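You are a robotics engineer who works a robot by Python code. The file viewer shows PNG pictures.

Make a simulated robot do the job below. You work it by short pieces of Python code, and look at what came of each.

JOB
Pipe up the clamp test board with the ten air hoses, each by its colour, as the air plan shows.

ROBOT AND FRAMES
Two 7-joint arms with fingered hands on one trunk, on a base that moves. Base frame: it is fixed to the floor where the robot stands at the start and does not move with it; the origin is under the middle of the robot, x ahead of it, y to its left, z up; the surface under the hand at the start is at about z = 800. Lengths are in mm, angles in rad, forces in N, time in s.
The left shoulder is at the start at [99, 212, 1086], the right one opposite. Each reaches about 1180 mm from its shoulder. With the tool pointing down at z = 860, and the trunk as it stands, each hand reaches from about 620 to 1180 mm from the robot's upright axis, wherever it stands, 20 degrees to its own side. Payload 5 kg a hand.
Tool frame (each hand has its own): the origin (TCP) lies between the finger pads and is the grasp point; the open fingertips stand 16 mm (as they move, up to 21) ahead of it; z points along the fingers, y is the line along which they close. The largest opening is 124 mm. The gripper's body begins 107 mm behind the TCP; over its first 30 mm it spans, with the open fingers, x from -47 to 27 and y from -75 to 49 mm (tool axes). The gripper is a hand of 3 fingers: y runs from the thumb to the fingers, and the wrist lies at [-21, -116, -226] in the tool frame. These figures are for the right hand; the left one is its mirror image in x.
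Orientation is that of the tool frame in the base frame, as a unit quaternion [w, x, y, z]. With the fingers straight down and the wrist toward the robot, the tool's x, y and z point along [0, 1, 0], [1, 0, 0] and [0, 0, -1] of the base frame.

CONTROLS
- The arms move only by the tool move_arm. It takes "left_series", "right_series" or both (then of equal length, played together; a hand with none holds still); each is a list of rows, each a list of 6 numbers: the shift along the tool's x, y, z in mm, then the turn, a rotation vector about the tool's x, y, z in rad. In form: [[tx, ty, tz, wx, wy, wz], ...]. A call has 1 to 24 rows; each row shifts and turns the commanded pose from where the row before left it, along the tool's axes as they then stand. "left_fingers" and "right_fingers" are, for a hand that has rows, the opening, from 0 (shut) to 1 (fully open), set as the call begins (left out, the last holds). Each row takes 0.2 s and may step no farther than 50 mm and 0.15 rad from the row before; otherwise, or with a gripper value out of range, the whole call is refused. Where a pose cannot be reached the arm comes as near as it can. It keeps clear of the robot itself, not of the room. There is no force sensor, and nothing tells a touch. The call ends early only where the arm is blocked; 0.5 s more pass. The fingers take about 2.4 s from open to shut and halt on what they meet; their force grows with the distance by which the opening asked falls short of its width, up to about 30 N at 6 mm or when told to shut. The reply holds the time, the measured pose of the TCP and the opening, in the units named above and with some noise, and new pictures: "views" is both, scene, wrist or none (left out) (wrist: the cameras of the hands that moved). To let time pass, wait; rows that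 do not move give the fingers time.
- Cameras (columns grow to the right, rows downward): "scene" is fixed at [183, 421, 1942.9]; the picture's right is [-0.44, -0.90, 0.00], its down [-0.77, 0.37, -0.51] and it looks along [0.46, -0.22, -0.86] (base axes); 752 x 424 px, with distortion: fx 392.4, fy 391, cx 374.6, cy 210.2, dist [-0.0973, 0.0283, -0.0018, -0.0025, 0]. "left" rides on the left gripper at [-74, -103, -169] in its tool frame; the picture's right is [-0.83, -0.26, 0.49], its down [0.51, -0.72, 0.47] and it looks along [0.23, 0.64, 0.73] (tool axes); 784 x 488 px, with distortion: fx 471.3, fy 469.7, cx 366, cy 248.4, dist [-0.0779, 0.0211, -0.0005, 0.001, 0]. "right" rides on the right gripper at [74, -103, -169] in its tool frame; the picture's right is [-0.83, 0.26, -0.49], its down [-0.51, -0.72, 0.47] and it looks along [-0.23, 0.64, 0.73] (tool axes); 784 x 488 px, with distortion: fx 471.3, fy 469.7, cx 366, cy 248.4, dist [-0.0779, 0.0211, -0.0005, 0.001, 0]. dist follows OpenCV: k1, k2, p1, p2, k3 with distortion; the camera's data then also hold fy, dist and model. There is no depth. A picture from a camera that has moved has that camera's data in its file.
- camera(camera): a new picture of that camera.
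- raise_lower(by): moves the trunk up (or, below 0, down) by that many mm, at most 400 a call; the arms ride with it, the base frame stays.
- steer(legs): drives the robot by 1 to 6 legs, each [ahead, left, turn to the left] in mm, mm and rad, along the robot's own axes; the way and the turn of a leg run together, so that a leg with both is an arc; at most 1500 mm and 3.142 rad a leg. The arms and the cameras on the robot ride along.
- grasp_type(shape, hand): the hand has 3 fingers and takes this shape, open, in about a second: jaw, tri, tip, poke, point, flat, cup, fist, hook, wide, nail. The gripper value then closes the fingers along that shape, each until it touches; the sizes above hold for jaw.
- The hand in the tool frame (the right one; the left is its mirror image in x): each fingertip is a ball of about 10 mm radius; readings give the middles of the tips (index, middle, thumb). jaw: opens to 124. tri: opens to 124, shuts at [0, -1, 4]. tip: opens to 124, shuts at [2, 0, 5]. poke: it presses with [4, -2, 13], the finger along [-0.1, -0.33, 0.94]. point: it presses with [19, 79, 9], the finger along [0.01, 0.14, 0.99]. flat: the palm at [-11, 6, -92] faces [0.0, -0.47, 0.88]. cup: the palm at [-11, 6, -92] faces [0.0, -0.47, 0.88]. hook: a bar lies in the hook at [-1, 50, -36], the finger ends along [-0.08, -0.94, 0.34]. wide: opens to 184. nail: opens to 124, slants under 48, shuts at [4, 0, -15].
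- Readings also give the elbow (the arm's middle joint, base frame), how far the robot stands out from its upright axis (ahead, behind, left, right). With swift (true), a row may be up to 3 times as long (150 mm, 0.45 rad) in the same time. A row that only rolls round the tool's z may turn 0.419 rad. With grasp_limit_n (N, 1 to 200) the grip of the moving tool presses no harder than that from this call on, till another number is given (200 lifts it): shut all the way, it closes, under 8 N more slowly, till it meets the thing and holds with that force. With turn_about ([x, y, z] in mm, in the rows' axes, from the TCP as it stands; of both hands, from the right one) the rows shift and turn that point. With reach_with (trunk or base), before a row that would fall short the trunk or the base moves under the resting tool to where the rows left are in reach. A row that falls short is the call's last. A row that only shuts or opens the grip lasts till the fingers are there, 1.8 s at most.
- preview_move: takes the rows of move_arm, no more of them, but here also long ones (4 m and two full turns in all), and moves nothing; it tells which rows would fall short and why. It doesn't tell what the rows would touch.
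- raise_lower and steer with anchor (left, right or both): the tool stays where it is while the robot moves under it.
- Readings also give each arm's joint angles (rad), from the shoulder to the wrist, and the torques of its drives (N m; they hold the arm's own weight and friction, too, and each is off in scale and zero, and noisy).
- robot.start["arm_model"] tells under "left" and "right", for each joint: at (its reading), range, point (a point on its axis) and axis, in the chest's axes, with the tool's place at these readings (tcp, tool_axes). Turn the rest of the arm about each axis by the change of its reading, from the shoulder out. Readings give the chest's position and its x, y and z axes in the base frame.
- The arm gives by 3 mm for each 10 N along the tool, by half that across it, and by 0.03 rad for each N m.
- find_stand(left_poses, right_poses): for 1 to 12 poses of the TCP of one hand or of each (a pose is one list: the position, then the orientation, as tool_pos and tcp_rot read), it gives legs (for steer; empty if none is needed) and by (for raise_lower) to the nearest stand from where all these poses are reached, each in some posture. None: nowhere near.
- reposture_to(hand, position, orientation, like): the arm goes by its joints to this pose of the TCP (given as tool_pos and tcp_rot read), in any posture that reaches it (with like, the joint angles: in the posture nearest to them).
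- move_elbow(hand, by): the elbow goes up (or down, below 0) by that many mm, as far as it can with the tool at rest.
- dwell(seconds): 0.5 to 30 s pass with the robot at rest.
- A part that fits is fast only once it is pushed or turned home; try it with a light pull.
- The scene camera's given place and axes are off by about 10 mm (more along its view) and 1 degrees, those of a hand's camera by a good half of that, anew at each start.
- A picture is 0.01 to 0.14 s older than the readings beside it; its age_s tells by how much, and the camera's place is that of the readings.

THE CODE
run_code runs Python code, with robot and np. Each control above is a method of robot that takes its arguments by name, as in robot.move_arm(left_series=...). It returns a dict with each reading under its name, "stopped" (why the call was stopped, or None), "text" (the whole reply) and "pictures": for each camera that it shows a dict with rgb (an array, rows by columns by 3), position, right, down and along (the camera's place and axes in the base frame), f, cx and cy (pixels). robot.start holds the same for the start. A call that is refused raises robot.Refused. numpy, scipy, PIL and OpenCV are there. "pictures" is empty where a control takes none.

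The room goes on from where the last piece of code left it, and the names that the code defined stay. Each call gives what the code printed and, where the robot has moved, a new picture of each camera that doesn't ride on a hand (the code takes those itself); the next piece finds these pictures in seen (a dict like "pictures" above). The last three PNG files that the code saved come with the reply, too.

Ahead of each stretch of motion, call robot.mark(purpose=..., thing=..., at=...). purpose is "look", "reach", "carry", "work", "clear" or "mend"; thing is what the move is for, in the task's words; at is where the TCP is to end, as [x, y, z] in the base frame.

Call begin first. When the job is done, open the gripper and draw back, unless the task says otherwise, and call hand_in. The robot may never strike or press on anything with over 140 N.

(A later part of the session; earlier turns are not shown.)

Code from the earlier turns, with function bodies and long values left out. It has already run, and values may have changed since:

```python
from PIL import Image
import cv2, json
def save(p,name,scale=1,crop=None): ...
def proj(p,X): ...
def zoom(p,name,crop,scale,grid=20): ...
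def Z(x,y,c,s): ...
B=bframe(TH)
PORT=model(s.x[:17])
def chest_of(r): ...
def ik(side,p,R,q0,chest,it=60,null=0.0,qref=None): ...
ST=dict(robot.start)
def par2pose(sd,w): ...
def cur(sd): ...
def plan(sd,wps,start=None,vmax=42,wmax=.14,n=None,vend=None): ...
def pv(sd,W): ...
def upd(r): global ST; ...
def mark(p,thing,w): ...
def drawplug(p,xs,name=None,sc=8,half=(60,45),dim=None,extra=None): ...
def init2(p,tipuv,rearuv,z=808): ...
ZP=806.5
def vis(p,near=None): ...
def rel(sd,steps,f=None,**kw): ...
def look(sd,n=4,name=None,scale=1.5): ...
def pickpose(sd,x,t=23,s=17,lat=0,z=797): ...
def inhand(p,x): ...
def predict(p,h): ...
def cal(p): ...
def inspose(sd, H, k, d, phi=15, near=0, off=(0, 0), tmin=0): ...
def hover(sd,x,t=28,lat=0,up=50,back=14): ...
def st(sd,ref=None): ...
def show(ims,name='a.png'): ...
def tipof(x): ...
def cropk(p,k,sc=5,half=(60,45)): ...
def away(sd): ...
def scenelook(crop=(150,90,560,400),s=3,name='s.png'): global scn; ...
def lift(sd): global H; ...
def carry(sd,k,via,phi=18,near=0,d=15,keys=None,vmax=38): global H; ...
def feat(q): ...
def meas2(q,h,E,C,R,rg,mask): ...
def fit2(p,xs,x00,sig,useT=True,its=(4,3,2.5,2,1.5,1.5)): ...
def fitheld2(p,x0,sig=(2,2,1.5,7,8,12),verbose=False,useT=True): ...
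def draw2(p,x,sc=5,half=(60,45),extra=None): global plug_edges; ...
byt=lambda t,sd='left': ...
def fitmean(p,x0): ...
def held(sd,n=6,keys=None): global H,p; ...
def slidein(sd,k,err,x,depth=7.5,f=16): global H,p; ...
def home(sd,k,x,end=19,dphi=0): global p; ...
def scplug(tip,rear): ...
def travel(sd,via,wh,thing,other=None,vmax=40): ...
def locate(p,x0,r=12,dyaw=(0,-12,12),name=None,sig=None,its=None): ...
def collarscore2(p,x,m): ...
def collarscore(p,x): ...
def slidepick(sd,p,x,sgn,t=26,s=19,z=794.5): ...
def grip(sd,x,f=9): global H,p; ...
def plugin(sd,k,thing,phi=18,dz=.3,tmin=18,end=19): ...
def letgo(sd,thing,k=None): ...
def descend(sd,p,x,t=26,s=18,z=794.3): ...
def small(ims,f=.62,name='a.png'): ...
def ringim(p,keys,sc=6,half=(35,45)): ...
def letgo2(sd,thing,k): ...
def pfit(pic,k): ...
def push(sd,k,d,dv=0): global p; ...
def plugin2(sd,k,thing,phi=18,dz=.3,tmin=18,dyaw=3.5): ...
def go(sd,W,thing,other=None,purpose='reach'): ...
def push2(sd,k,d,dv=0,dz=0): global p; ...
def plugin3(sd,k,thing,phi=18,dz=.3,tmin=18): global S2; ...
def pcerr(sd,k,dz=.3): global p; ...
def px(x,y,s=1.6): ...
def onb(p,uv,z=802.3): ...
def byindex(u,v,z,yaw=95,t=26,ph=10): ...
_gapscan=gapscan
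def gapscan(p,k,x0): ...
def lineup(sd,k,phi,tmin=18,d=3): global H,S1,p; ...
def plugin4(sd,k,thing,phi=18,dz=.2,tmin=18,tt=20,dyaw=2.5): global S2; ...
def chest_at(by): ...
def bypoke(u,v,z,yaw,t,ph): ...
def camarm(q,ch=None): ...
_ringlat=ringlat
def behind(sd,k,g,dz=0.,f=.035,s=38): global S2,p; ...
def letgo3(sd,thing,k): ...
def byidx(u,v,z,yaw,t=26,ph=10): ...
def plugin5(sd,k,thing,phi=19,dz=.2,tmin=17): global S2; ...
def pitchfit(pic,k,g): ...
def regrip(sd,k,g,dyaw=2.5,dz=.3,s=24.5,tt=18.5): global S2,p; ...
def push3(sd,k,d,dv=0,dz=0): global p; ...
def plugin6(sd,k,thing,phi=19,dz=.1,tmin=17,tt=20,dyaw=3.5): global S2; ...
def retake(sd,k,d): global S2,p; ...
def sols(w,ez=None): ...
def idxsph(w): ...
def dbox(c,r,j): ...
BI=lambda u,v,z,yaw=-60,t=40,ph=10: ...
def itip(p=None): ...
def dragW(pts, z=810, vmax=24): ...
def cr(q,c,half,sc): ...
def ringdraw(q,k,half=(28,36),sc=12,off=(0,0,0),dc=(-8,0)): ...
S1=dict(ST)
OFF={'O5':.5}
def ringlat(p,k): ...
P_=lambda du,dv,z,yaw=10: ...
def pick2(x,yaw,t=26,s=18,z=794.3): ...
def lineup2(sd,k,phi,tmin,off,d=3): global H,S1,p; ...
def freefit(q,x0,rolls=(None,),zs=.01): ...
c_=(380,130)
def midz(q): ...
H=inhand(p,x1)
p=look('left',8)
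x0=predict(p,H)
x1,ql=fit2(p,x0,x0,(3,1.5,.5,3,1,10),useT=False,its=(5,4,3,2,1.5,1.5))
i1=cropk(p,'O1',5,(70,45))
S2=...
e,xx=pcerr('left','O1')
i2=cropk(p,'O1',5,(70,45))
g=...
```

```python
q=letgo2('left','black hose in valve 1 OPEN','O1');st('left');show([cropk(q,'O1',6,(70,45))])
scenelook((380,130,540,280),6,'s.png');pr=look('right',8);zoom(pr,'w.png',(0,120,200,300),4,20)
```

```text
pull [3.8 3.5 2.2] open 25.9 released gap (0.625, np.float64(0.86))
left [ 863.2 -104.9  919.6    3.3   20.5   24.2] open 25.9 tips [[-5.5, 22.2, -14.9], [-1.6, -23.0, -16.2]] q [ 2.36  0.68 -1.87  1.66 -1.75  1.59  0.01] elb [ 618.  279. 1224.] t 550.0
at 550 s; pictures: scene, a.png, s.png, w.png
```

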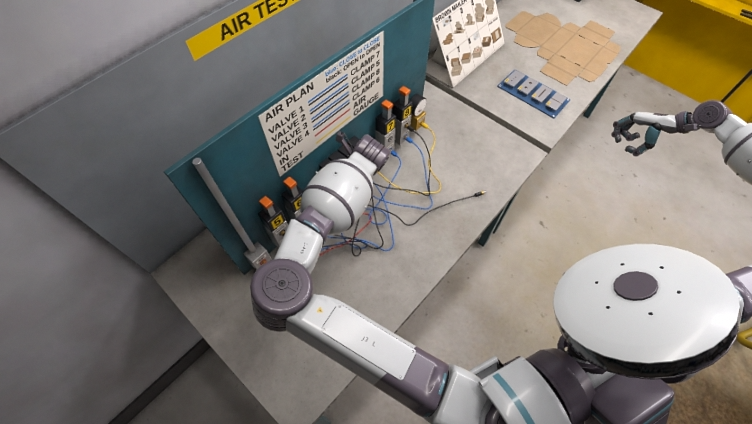

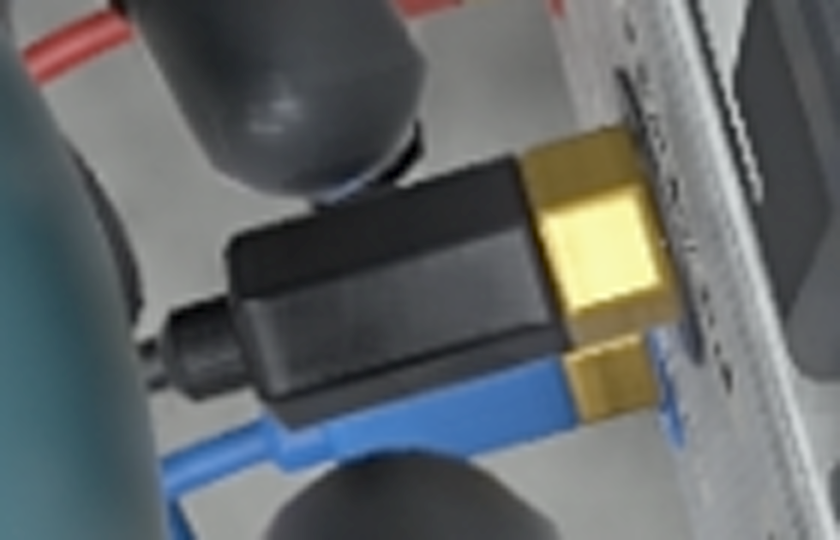

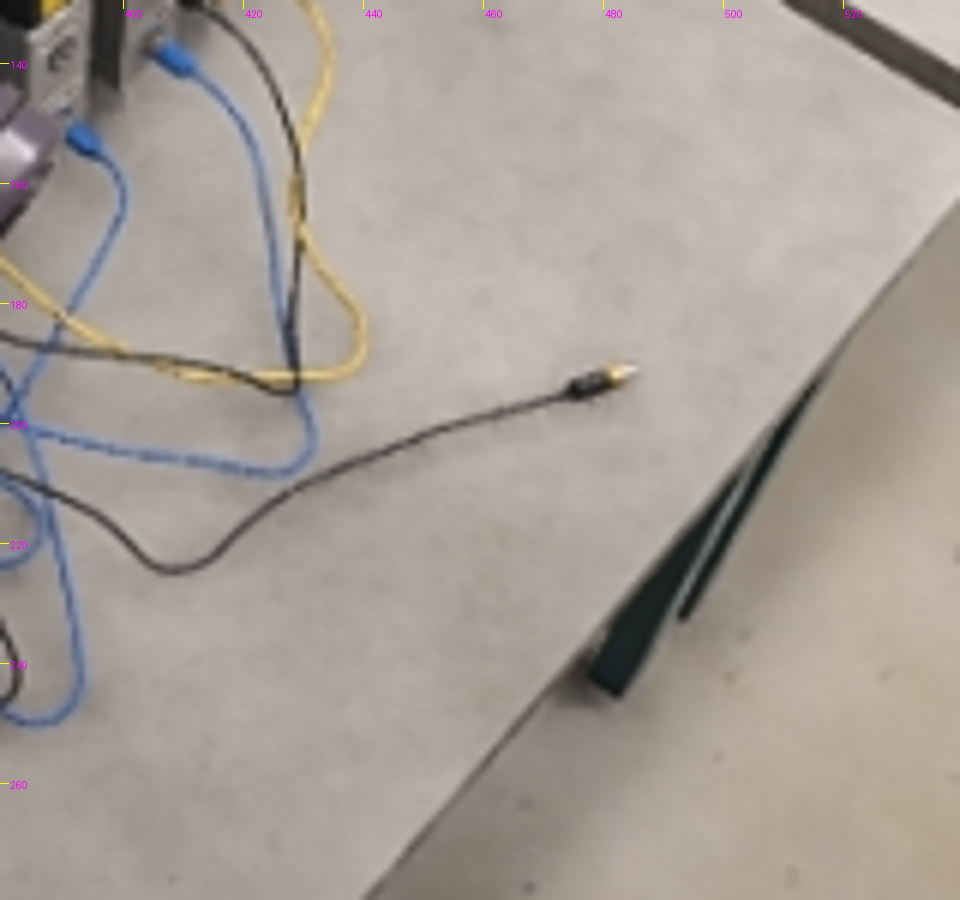

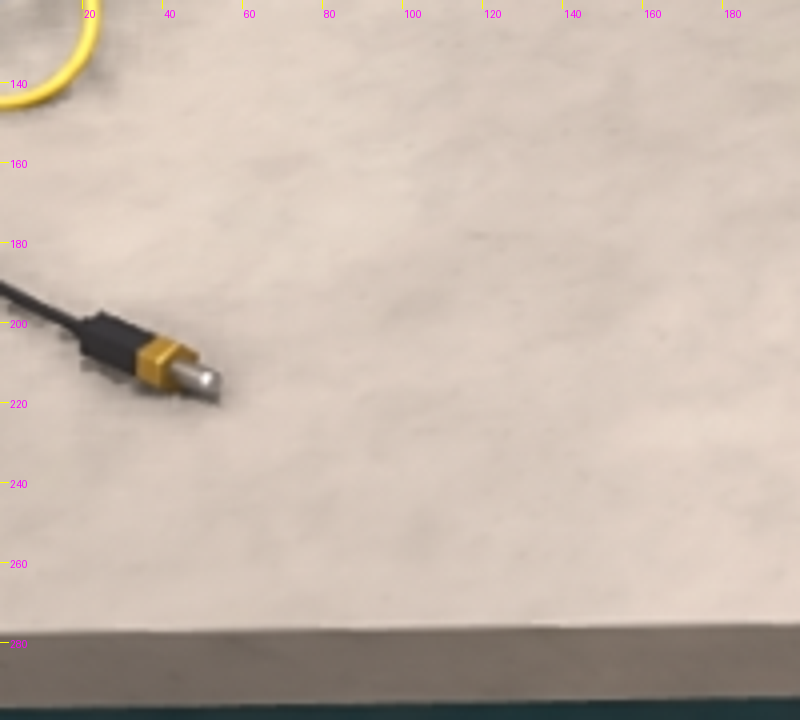

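```python
xa=scplug(Z(635,370,c_,6),Z(568,392,c_,6));xr=init2(pr,Z(220,386,(0,120),4),Z(83,328,(0,120),4),ZP);print(xa.round(1),xr.round(1))
xa=(xa+xr)/2;wh=hover('left',xa,26);print(wh.round());print(sols(pickpose('left',xa,26)))
w,wa=away('left');W=plan('left',[wa,[735,-190,1010,-20,23,14],[600,-390,950,-90,26,3],wh+[0,0,25,0,0,0],wh],start=w,vmax=40,wmax=.148);print(len(W),pv('left',np.vstack([W,pickpose('left',xa,26)])))
q=np.array(ST['left_joint angles'])
for w_ in W[::2]:
    q,e,pts=ik('left',*par2pose('left',w_),q,chest_of(ST),null=.1);print(w_.round(),q.round(2),round(e,3),camarm(q),(B.T@pts[3]).round())
```

```text
[ 551.5 -476.   805.4 -117.6    0.     0. ] [ 551.4 -474.1  805.4 -117.1    0.     0. ]
[ 565. -451.  844. -117.   26.    0.]
sg1 m0.38 q[ 2.23  0.26 -2.02  1.86 -2.48  0.85 -1.  ] elb[ 630.   78. 1176.] ez 920..1365 cam(-105, 39)
   sg-1 m0.65 q[ 1.61  0.32 -1.32  1.86  0.54 -1.23  1.52] elb[578. 127. 921.] ez 920..1351 cam(-106, 34)
19 every row is in reach
left fingertips at the last pose, as now bent (base frame): [[712.0, -227.0, 814.0], [689.0, -189.0, 845.0], [667.0, -219.0, 814.0]]
[ 863. -105.  920.    3.   20.   24.] [ 2.37  0.68 -1.89  1.66 -1.74  1.58  0.01] 0.0 (-31, 107) [ 619.  278. 1228.]
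[ 832. -107.  960.   -0.   21.   23.] [ 2.45  0.69 -1.9   1.74 -1.7   1.62 -0.  ] 0.0 (-29, 108) [ 611.  286. 1258.]
[ 776. -153.  991.  -12.   22.   18.] [ 2.53  0.61 -1.92  1.84 -1.69  1.66 -0.05] 0.0 (-32, 107) [ 609.  254. 1293.]
[ 726. -209.  996.  -28.   23.   13.] [ 2.55  0.53 -1.92  1.92 -1.74  1.63 -0.17] 0.0 (-44, 103) [ 608.  216. 1311.]
[ 688. -260.  988.  -45.   24.   10.] [ 2.54  0.47 -1.91  1.98 -1.85  1.56 -0.31] 0.0 (-60, 94) [ 610.  188. 1312.]
[ 655. -308.  974.  -61.   25.    7.] [ 2.51  0.43 -1.9   2.01 -1.97  1.46 -0.47] 0.0 (-77, 81) [ 614.  166. 1303.]
[ 624. -355.  956.  -78.   25.    5.] [ 2.48  0.39 -1.91  2.03 -2.09  1.33 -0.63] 0.0 (-92, 64) [ 618.  146. 1290.]
[ 595. -399.  930.  -95.   26.    3.] [ 2.44  0.36 -1.93  2.01 -2.21  1.15 -0.81] 0.0 (-103, 43) [ 622.  128. 1272.]
[ 572. -438.  884. -111.   26.    1.] [ 2.37  0.32 -1.97  1.95 -2.32  0.94 -0.99] 0.0 (-107, 32) [ 627.  109. 1239.]
[ 565. -451.  844. -117.   26.    0.] [ 2.31  0.3  -2.    1.91 -2.39  0.85 -1.04] 0.0 (-105, 37) [ 630.   98. 1213.]
at 550 s; pictures: scene
```

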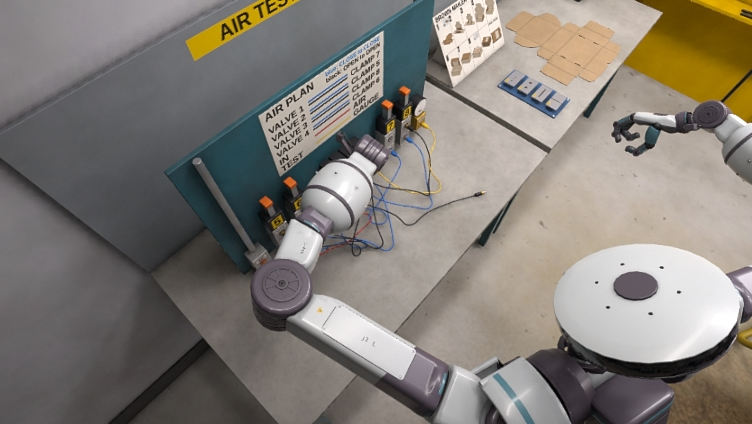

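```python
go('left',W,'black hose plug');p=look('left',6,'w.png',1.2);x=locate(p,xa,10);show([drawplug(p,[x],sc=5,half=(80,60))])
```

```text
19 (np.float64(23.0), 'row', 0, 'sph', 3, 'box', 2) 417 every row is in reach
left [ 563.7 -451.   845.2 -117.2   26.1    0.1] open 25.0 tips [[-4.9, 22.6, -15.1], [-1.6, -23.0, -16.2]] q [ 2.29  0.31 -1.97  1.91 -2.39  0.86 -1.06] elb [ 632.  104. 1205.] t 554.1
plug [ 548.1 -477.9  805.4 -119.     0.1   -0.9] (0.34, 53, 73) collar 0.99
at 554 s; pictures: scene, w.png, a.png
```

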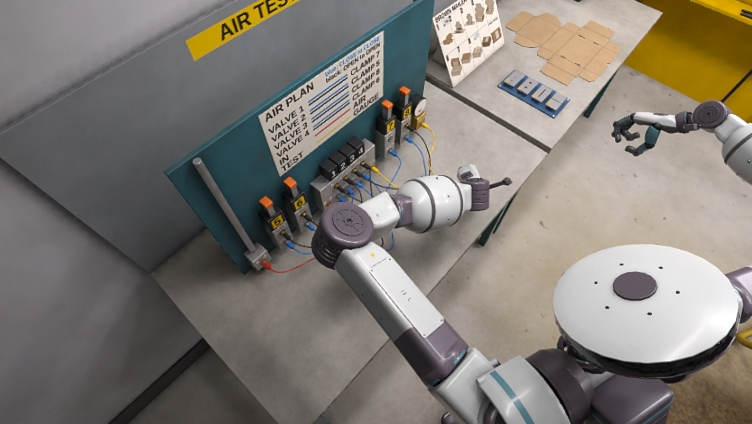

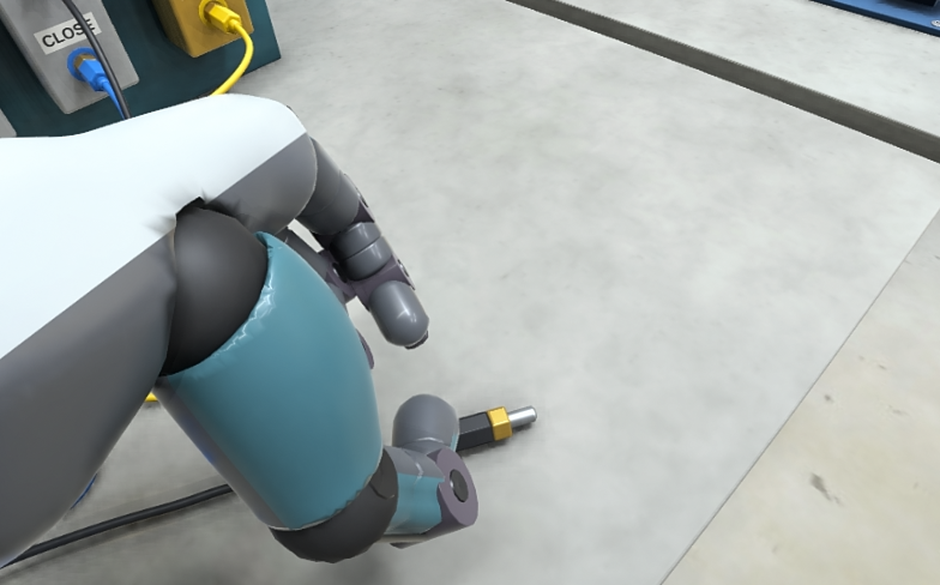

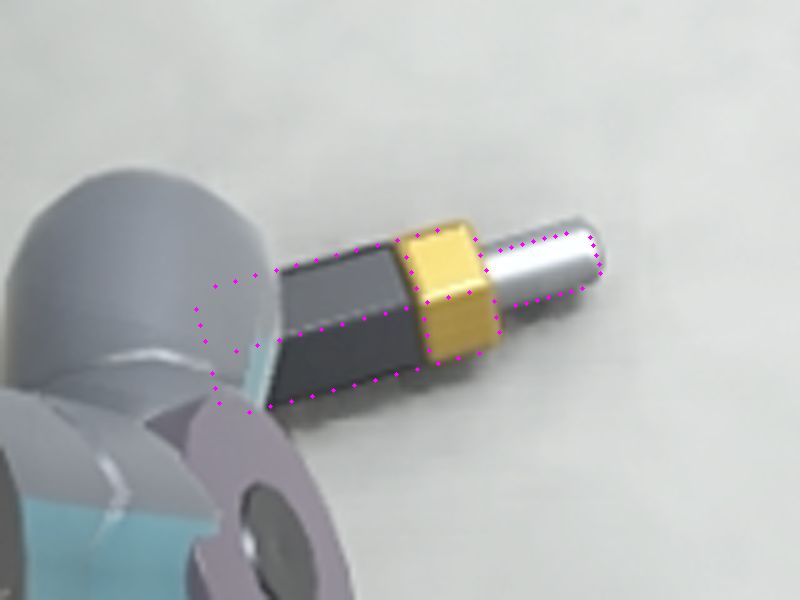

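```python
mark('reach','black hose plug',pickpose('left',x,26));wp=descend('left',p,x);q=look('left',4);print(vis(q).round(1),wp.round(1));x1=locate(q,x,4,(0,-5,5));show([drawplug(q,[x1],sc=5,half=(80,60))])
```

```text
left [ 555.7 -466.6  794.7 -118.9   26.1    0.1] open 24.9 tips [[-4.9, 22.6, -15.1], [-2.9, -21.9, -16.3]] q [ 2.2   0.26 -2.    1.85 -2.47  0.83 -1.05] elb [ 632.   80. 1168.] t 555.4 F [ 1.4 -3.4  1.1]
[ 556.2 -465.8  795.1 -118.8   26.     0.1] [ 555.8 -465.6  794.3 -119.    26.     0. ]
plug [ 548.9 -476.8  805.4 -119.     0.     0.2] (0.4, 56, 73) collar 0.98
at 555 s; pictures: scene, a.png
```

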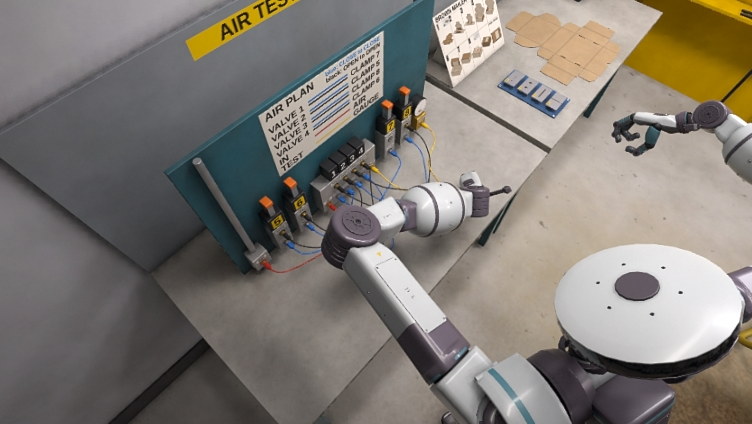

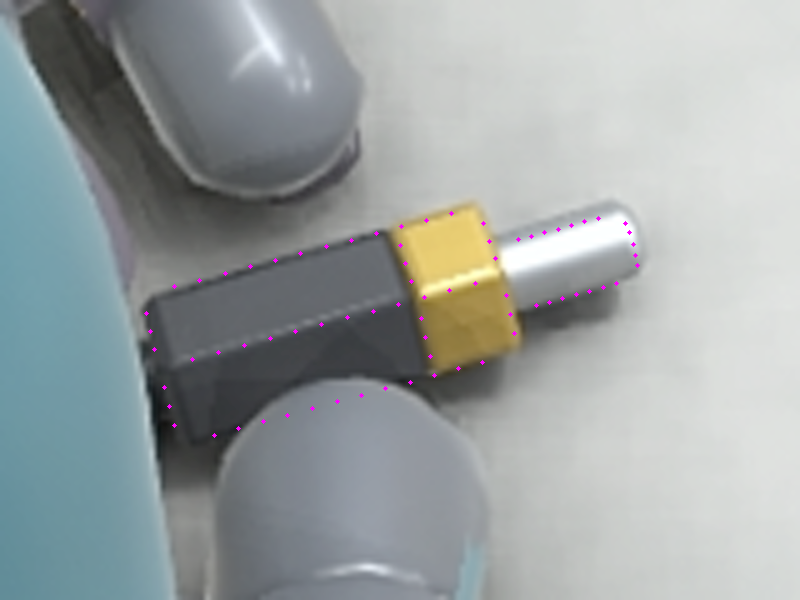

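```python
i0=grip('left',x1);mark('carry','black hose plug to clamp 7 OPEN',inspose('left',H,'O7',15,20,tmin=18));i1=lift('left');show([cv2.resize(i0,(600,450)),cv2.resize(i1,(600,450))])
```

```text
left [ 555.  -466.1  794.1 -118.9   26.1    0.1] open 9.6 tips [[-6.5, 12.0, -14.9], [-3.1, -18.2, -16.5]] q [ 2.2   0.26 -2.    1.85 -2.47  0.84 -1.05] elb [ 631.   81. 1166.] t 556.7
gripped [ 546.2 -476.4  805.7 -121.     0.8   -5.6] (0.29, 42, 73) H [-16.8  -3.2  -4.1] t 25.2 yaw -2.1
left [ 556.1 -465.6  818.9 -118.8   26.     0.1] open 4.9 tips [[-6.3, 10.8, -13.4], [-3.1, -17.0, -17.1]] q [ 2.25  0.28 -1.98  1.87 -2.42  0.85 -1.07] elb [ 629.   86. 1180.] t 557.7
held [ 546.8 -475.5  829.4 -123.2    5.7    1.3] z/pitch 830.0/8.1, 828.7/3.4 sc 0.70 d [14.5 16.8] H [-16.4  -3.6  -3.5] t 20.2 yaw -4.4
at 558 s; pictures: scene, a.png
```

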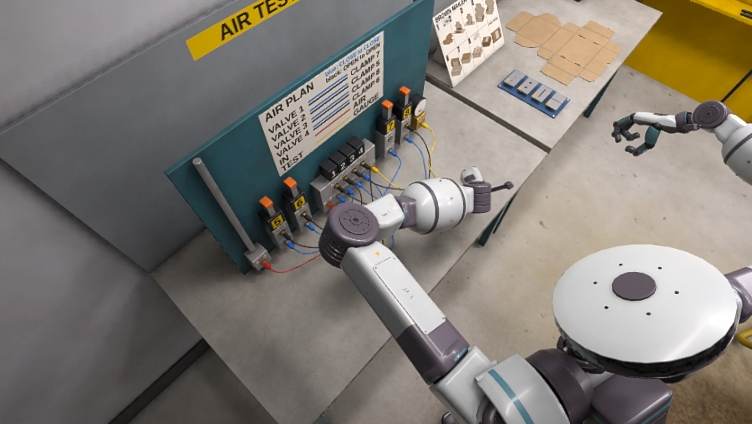

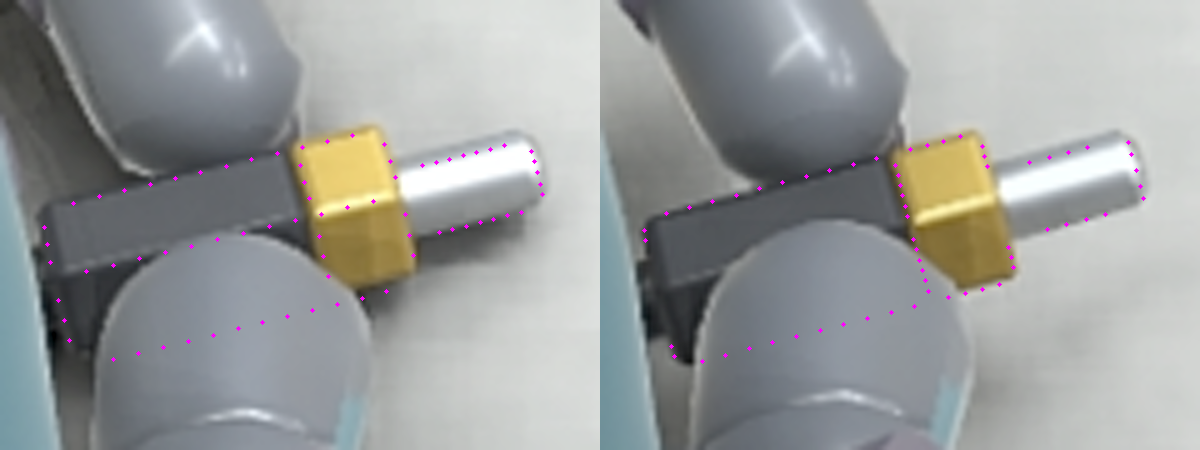

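```python
x,im=carry('left','O7',[[590,-430,910,-92,24,5],[685,-375,975,-35,22,13],[755,-358,970,0,20,19]],20,near=0,vmax=34);show([im]);save(p,'w.png',1.2)
print(freefit(p,x,zs=5)[:2],(B.T@_ringlat(p,'O7')[0]).round(2),midz(p))
```

```text
19 (np.float64(37.3), 'row', 16, 'sph', 9, 'box', 14) 400 every row is in reach
left [ 840.7 -359.4  924.4    4.4   18.7   19.7] open 4.7 tips [[-6.3, 10.8, -13.4], [-3.9, -15.6, -15.6]] q [ 2.29  0.13 -1.78  1.1  -1.68  1.73 -0.02] elb [ 611.   14. 1198.] t 561.9
held [ 855.5 -357.1  933.6    4.7    3.4  -13.4] z/pitch 934.2/6.8, 933.1/0.0 sc 0.81 d [14.  16.4] H [-16.9  -1.7  -3.8] t 15.4 yaw -0.9
tip [ 867.6 -356.1  934.4] port [ 883.5 -356.5  934.2]
[([855.1, -356.9, 932.0, 3.4, 7.5, -13.3], 0.81), ([855.1, -356.8, 932.0, 3.4, 7.5, -13.5], 0.81)] [ 0.   -1.47 -0.32] (array([ 840.8, -356.7,  939.8]), np.float64(26.6))
at 562 s; pictures: scene, a.png, w.png
```

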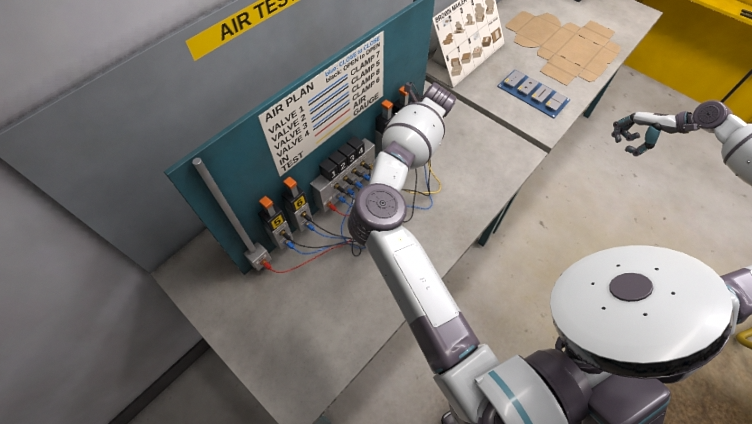

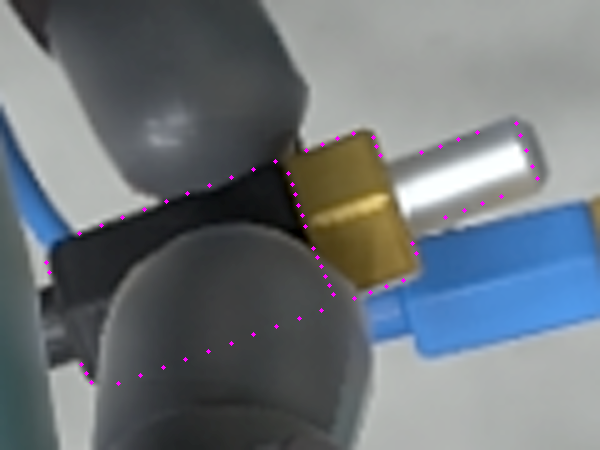

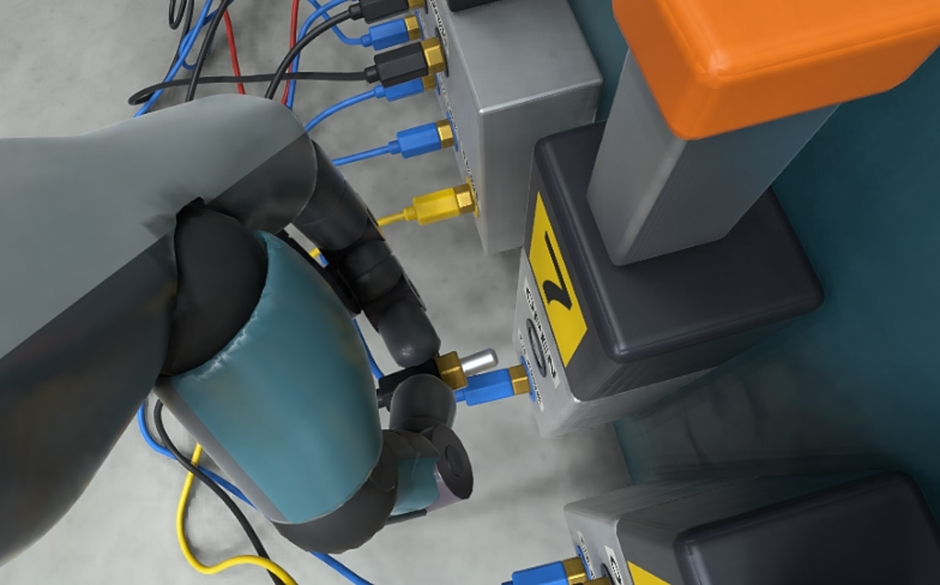

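```python
i0=ringdraw(p,'O7',(24,34),8,dc=(0,0));Image.fromarray(i0).save('s.png')
mark('work','black hose plug into clamp 7 OPEN',inspose('left',H,'O7',-8,20,tmin=17))
x=lineup2('left','O7',20,17,(-1.1,.8));ff=freefit(p,x,zs=5);m_=midz(p)[0];print(ff[:3],m_,'rule',m_[2]+(tipof(x)[0]-m_[0])*np.sin(np.radians(ff[0][0][4])))
```

```text
clear (np.float64(12.8), 'row', 0, 'sph', 3, 'box', 14) [ 853.3 -359.2  926.1    1.    16.7   20. ]
left [ 855.1 -358.4  927.2    0.9   16.5   20.1] open 3.7 tips [[-6.3, 10.8, -13.4], [-3.9, -15.6, -15.6]] q [ 2.29  0.13 -1.77  1.07 -1.67  1.71 -0.13] elb [ 614.   16. 1199.] t 563.1
ring [ 0.  -0.1 -0. ] (0.19, 21.25) tip [ 882.3 -356.4  936.1] pred [ 882.2 -356.7  936.1] port [ 883.5 -356.5  934.2] 0.68 [ 870.2 -356.7  935.8    1.5    1.5  -16. ]
[([869.9, -356.1, 933.1, 0.7, 5.3, -15.0], 0.86), ([869.8, -356.1, 933.1, 0.6, 5.5, -14.8], 0.86), ([869.8, -356.1, 933.1, 0.6, 5.5, -14.9], 0.86)] [ 855.6 -355.3  942.5] rule 944.9672787789697
at 563 s; pictures: scene, s.png, a.png
```

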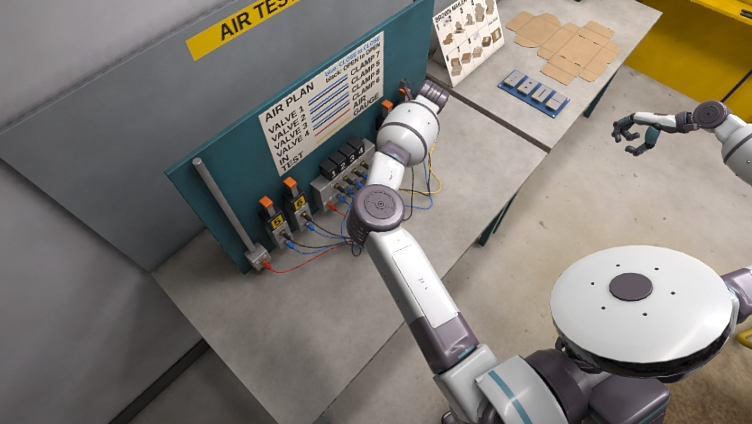

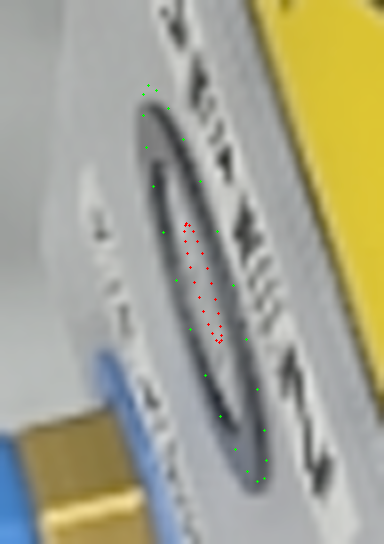

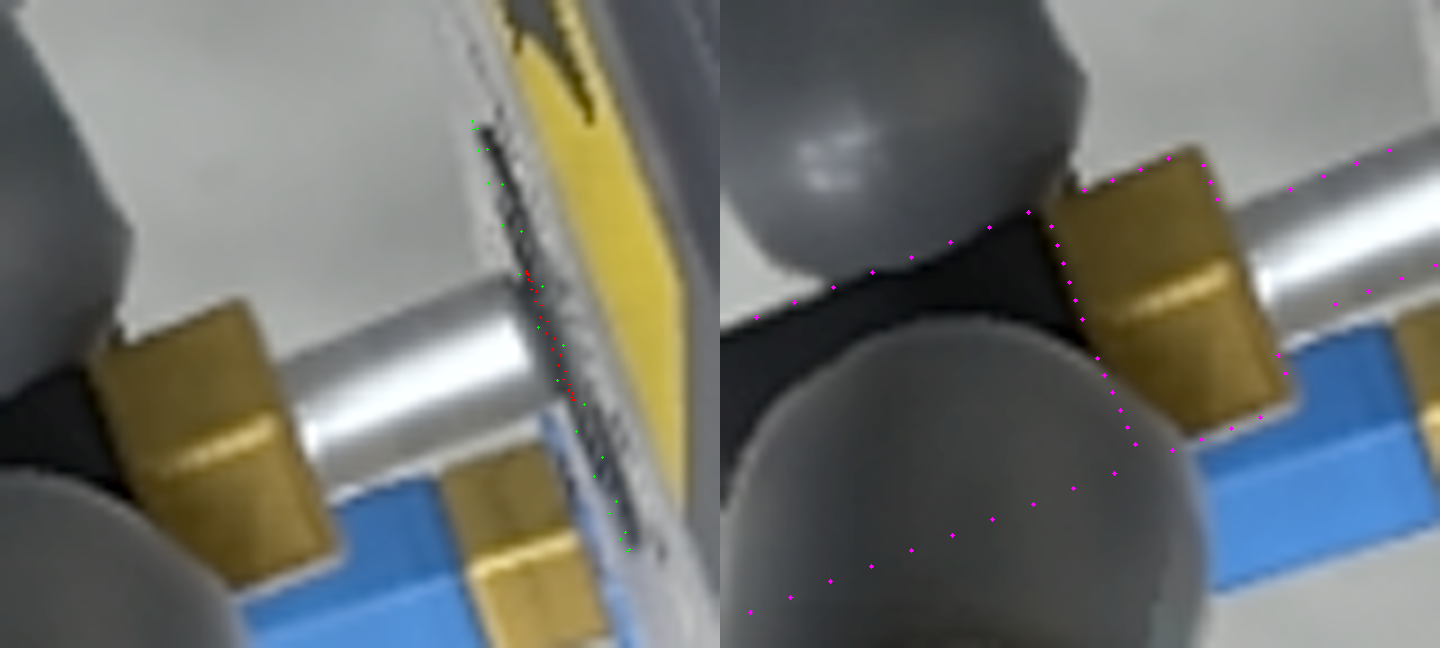

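```python
H=inhand(p,x);OFF['O7']=-.4
rel('left',[[0,-.2,-.8],[2,0,0],[2.4,0,0]],0,grasp_limit_n=16);st('left',S1)
p=look('left',8);x0=predict(p,H);x1,ql=fit2(p,x0,x0,(3,1.5,.5,3,1,10),useT=False,its=(5,4,3,2,1.5,1.5));print(x1.round(1),x0.round(1),ql,midz(p));print(freefit(p,x1,zs=5)[:2])
show([ringdraw(p,'O7',(55,36),6,dc=(-35,0)),cv2.resize(draw2(p,x1,6,(55,36)),(660,432))])
```

```text
left [ 858.7 -359.   926.6    0.9   16.5   20.1] open 3.4 tips [[-6.3, 10.8, -13.4], [-2.9, -16.3, -17.1]] q [ 2.28  0.13 -1.77  1.05 -1.67  1.71 -0.14] elb [ 612.   13. 1195.] t 564.2 F [-2.4  0.2 -0.8]
[ 873.  -357.1  935.3    1.4    3.1  -13.2] [ 873.6 -357.2  935.3    1.6    1.5  -16. ] {'sc': 0.72, 'med': 0.45, 'd': array([13.9, 17.8]), 'sd': array([0.5, 0.7])} (array([ 858.4, -356. ,  942.7]), np.float64(27.6))
[([872.9, -356.7, 933.3, 0.8, 5.6, -11.0], 0.86), ([872.9, -356.7, 933.3, 0.8, 5.6, -10.9], 0.86)]
at 564 s; pictures: scene, a.png
```

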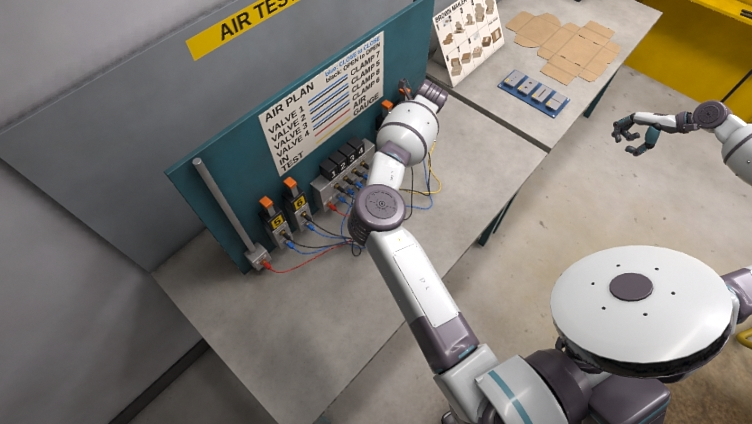

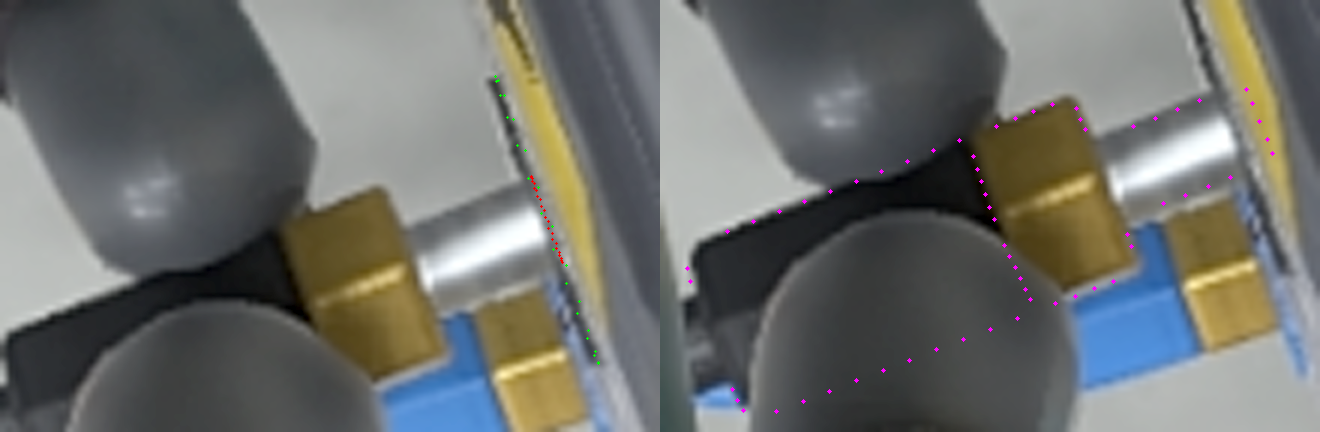

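```python
H=inhand(p,x1);rel('left',[[2,0,0],[2.3,0,0],[2.1,0,0]]);st('left',S1)
p=look('left',8);x0=predict(p,H);x1,ql=fit2(p,x0,x0,(3,1.5,.5,3,1,10),useT=False,its=(5,4,3,2,1.5,1.5));g=883.5-x1[0];print(x1.round(1),x0.round(1),ql,g);i1=cropk(p,'O7',5,(70,45))
if g<7.4:
    S2=dict(S1);g,i2,xx,e=regrip('left','O7',g,3.5,-.5,tt=20.5,s=23);print(g,ST['left_opening']);e,xx=pcerr('left','O7');show([i1,cropk(p,'O7',5,(70,45))])
else: show([i1])
```

```text
left [ 862.9 -358.6  926.7    0.9   16.5   20.1] open 3.0 tips [[-6.1, 11.2, -14.0], [-3.2, -15.0, -17.4]] q [ 2.28  0.12 -1.77  1.03 -1.68  1.71 -0.16] elb [ 611.   13. 1198.] t 565.1 F [-7.3  0.9 -2. ]
[ 876.9 -357.3  935.3    1.2    3.8  -12.9] [ 877.2 -357.6  935.2    1.4    3.1  -13.2] {'sc': 0.73, 'med': 0.1, 'd': array([14.1, 17.3]), 'sd': array([0.5, 0.7])} 6.598195124395943
shift [-8.3 -3.1 -7.4  2.5  4.1  0. ]
before closing [-0.6  0.2 -0.3]
left [ 856.7 -361.6  919.3    3.4   20.8   20.3] open 8.5 tips [[-4.6, 13.7, -13.1], [-2.4, -13.7, -18.8]] q [ 2.28  0.12 -1.79  1.08 -1.71  1.7  -0.03] elb [ 610.    9. 1192.] t 567.6 F [ 0.7  0.8 -1.3]
gap 6.5 plug [ 877.3 -356.5  933.1   -3.8    1.6   14.1] (0.53, 39, 94) tips [[856.0, -344.4, 927.4], [853.4, -368.7, 941.2]]
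pc to axis [28.5  0.6  0.3]
(6.5, np.float64(0.86)) 8.5
gap 6.5 plug [ 877.3 -356.6  933.3   -4.1   -0.4   14.5] (0.54, 36, 94) tips [[856.0, -344.4, 927.4], [853.4, -368.7, 941.2]]
pc to axis [28.5  0.6  0.3]
at 568 s; pictures: scene, a.png
```

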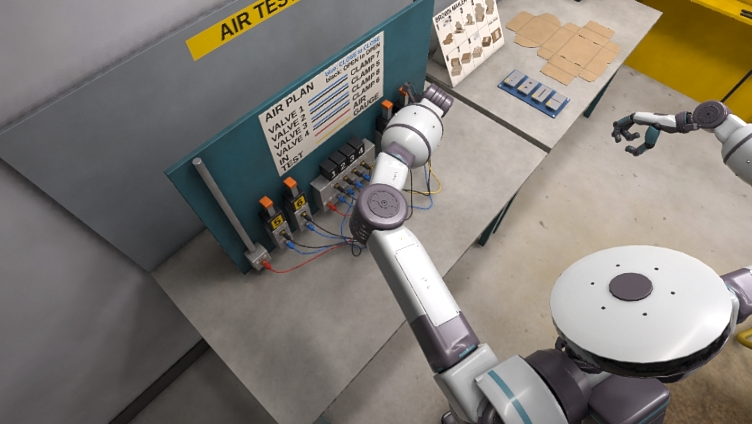

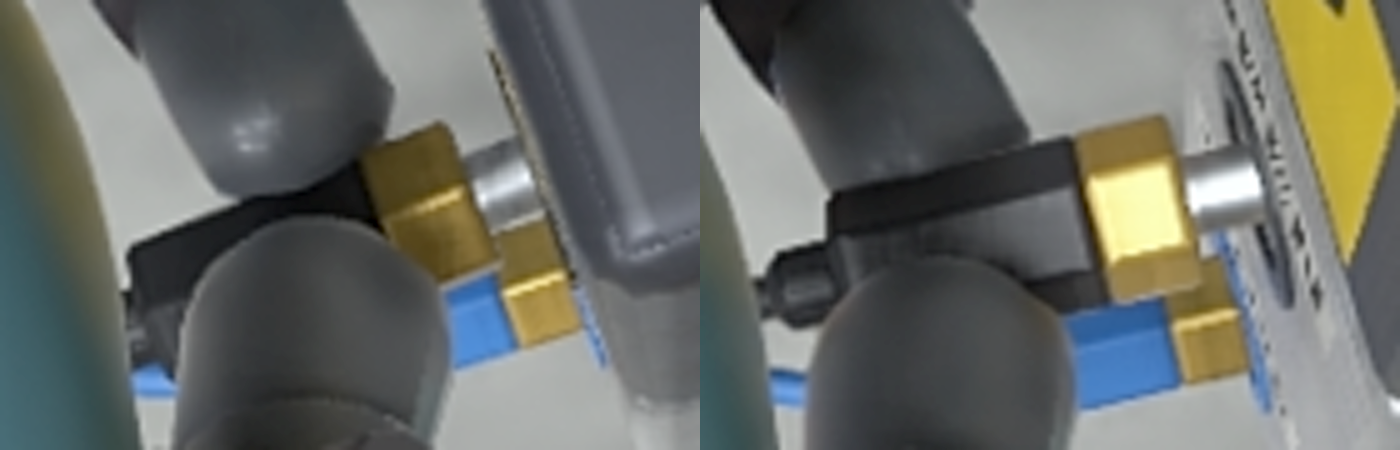

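```python
rel('left',[[.4,-1.7,0]]);st('left',S2);e,xx=pcerr('left','O7');print(freefit(p,xx,(0,20,40))[:2]);show([cropk(p,'O7',7,(70,45))])
```

```text
left [ 857.8 -364.2  919.5    3.4   20.8   20.3] open 8.0 tips [[-4.6, 13.7, -13.1], [-4.3, -14.2, -18.5]] q [ 2.28  0.11 -1.79  1.07 -1.71  1.7  -0.03] elb [ 611.    6. 1194.] t 568.3 F [-2.   1.3 -2.6]
gap 6.625 plug [ 876.4 -356.8  932.6    4.6   -1.5   13.2] (0.55, 37, 94) tips [[855.3, -346.5, 927.1], [854.6, -371.1, 941.4]]
pc to axis [29.2  2.7  0.7]
[([877.0, -356.9, 932.6, 0.2, 9.8, 27.0], 0.67), ([877.0, -356.9, 932.6, 0.2, 9.8, 26.9], 0.67)]
at 568 s; pictures: scene, a.png
```

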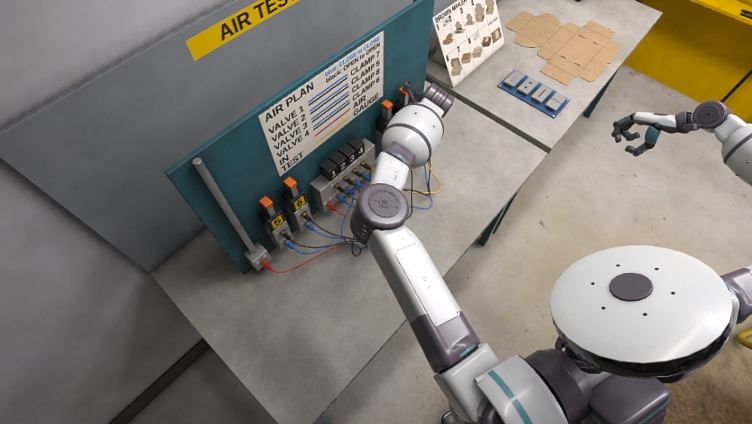

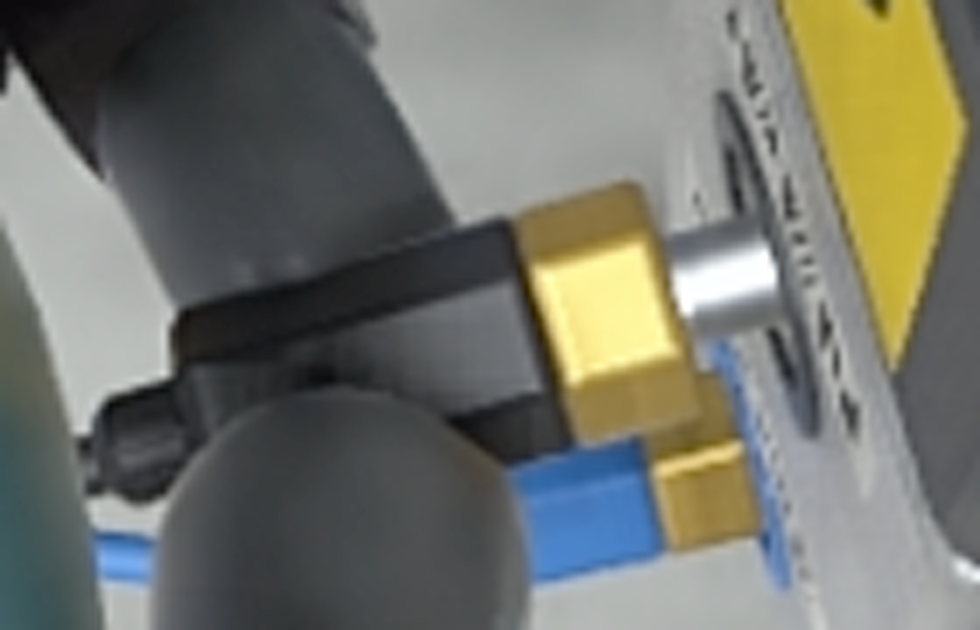

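```python
g,i3=push3('left','O7',17,.2,.3);show([cropk(p,'O7',7,(70,45))])
```

```text
left [ 863.8 -360.7  918.     4.8   20.7   20.7] open 8.2 tips [[-16.2, 12.6, -13.9], [-2.0, -14.2, -19.1]] q [ 2.27  0.1  -1.79  1.03 -1.7   1.7  -0.04] elb [ 610.    0. 1191.] t 570.0 F [-27.9   7.1 -14.1]
home gap (1.0, np.float64(0.31))
at 570 s; pictures: scene, a.png
```

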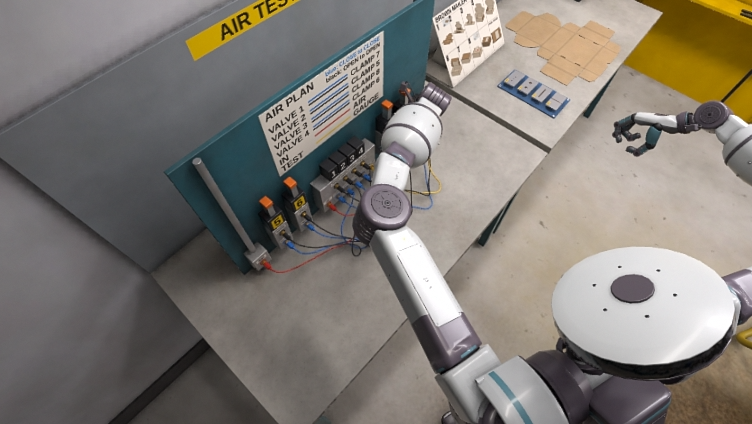

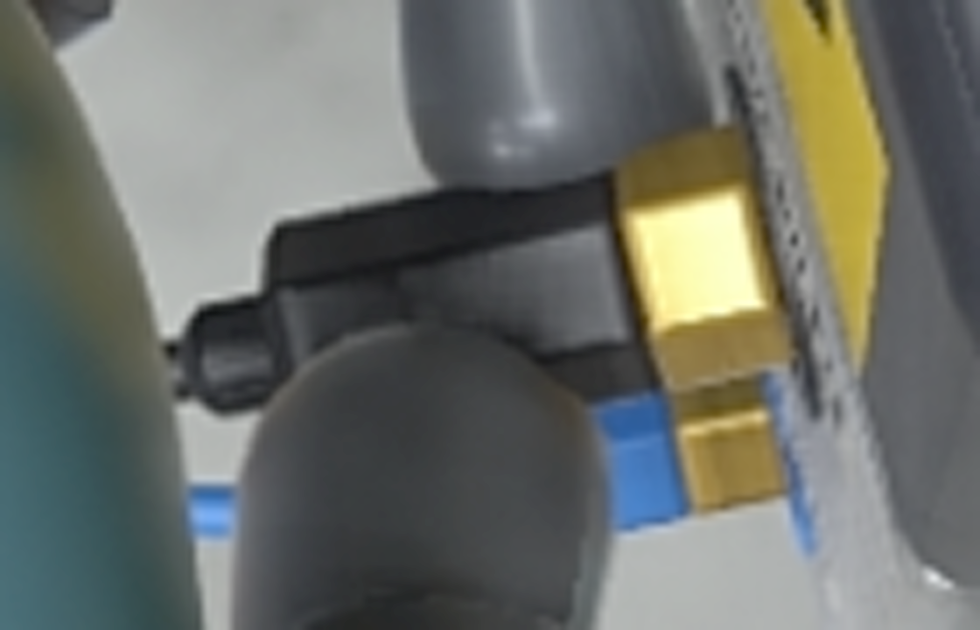

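```python
q=letgo2('left','black hose in clamp 7 OPEN','O7');st('left');q=look('left',8);print(gapscan(q,'O7',B.T@PORT['O7']));show([cropk(q,'O7',7,(70,45))]);save(q,'w.png',1.3)
```

```text
pull [-1.2  2.9 -3.8] open 25.6 released gap (1.0, np.float64(0.8))
left [ 863.9 -362.4  919.8    3.4   20.9   20.3] open 25.6 tips [[-5.0, 22.0, -14.6], [-3.8, -23.4, -16.6]] q [ 2.28  0.11 -1.79  1.05 -1.71  1.7  -0.05] elb [ 607.    5. 1192.] t 572.4
(1.0, np.float64(0.8))
at 572 s; pictures: scene, a.png, w.png
```

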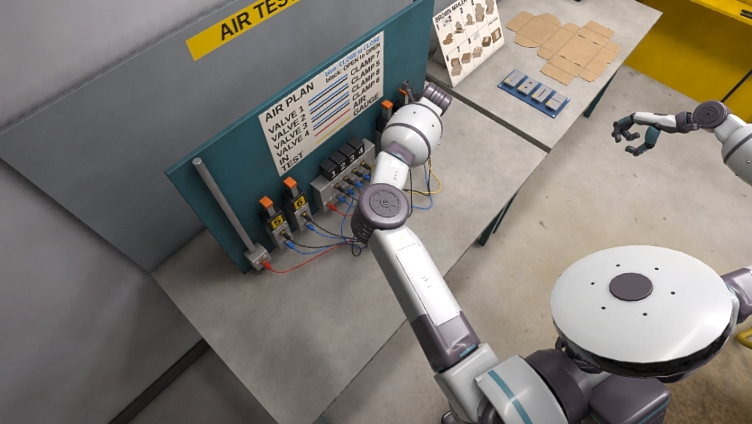

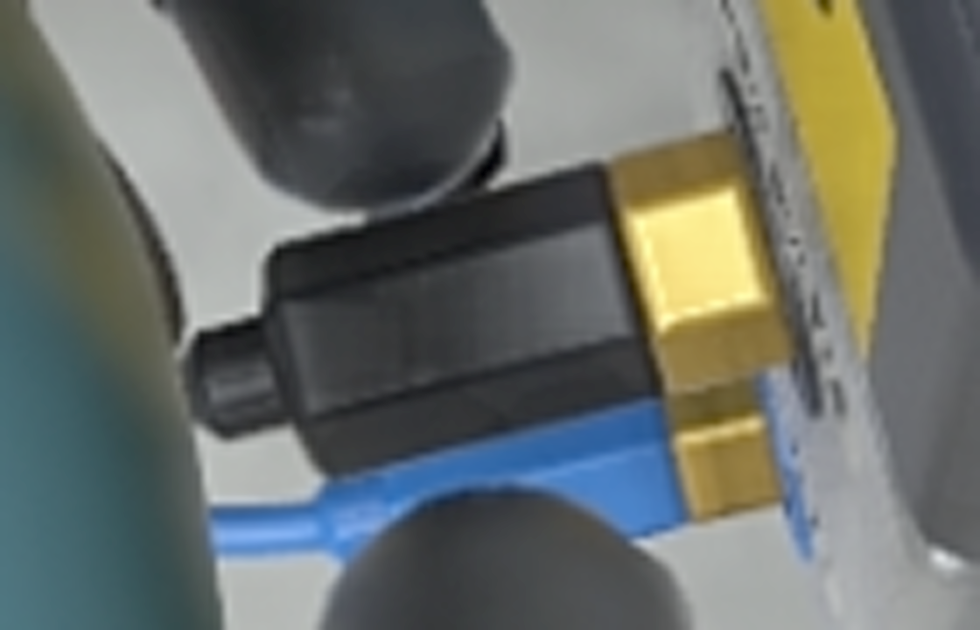

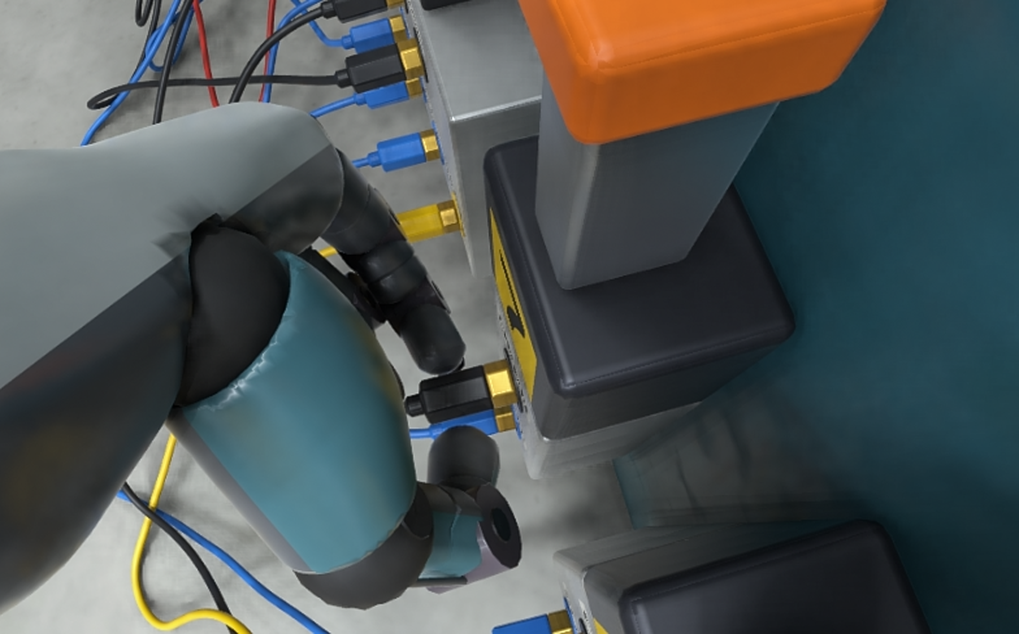

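```python
w,wa=away('left');W=plan('left',[wa,[790,-345,1020,0,22,14],[770,-290,1050,-8,24,10]],start=w,vmax=36,wmax=.148)
go('left',W,'hands clear of the test board',purpose='clear')
p=look('left',8,'w.png',1.7)
for k in PORT:
    uv=proj(cal(p),PORT[k])[0]
    if 15<uv[0]<770 and 15<uv[1]<473: print(k,uv.round(),_gapscan(p,k,B.T@PORT[k]) if k not in('TEST','GAUGE') else '')
```

```text
8 (np.float64(20.3), 'row', 0, 'sph', 3, 'box', 14) 520 every row is in reach
left [ 769.8 -290.6 1048.9   -7.8   24.    10.3] open 24.6 tips [[-5.0, 22.0, -14.6], [-3.5, -21.4, -16.0]] q [ 2.57  0.24 -1.9   1.5  -1.57  1.82 -0.03] elb [ 593.   80. 1324.] t 574.3
IN [380. 144.] (0.375, np.float64(0.27))
TEST [481. 309.] 
C1 [397. 173.] (6.875, np.float64(0.02))
O1 [397. 131.] (0.875, np.float64(0.58))
C2 [415. 202.] (1.0, np.float64(0.29))
O2 [417. 162.] (-1.0, np.float64(0.53))
C3 [435. 234.] (0.75, np.float64(0.61))
O3 [440. 196.] (-0.375, np.float64(0.55))
C4 [457. 269.] (0.375, np.float64(0.9))
O4 [465. 234.] (-0.1, np.float64(0.51))
C5 [318.  46.] (1.421875, np.float64(0.17))
C6 [344.  87.] (1.0, np.float64(0.76))
O6 [338.  43.] (-0.5, np.float64(0.61))
C7 [547. 417.] (6.875, np.float64(0.0))
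O7 [573. 401.] (-0.125, np.float64(0.47))
at 574 s; pictures: scene, w.png
```

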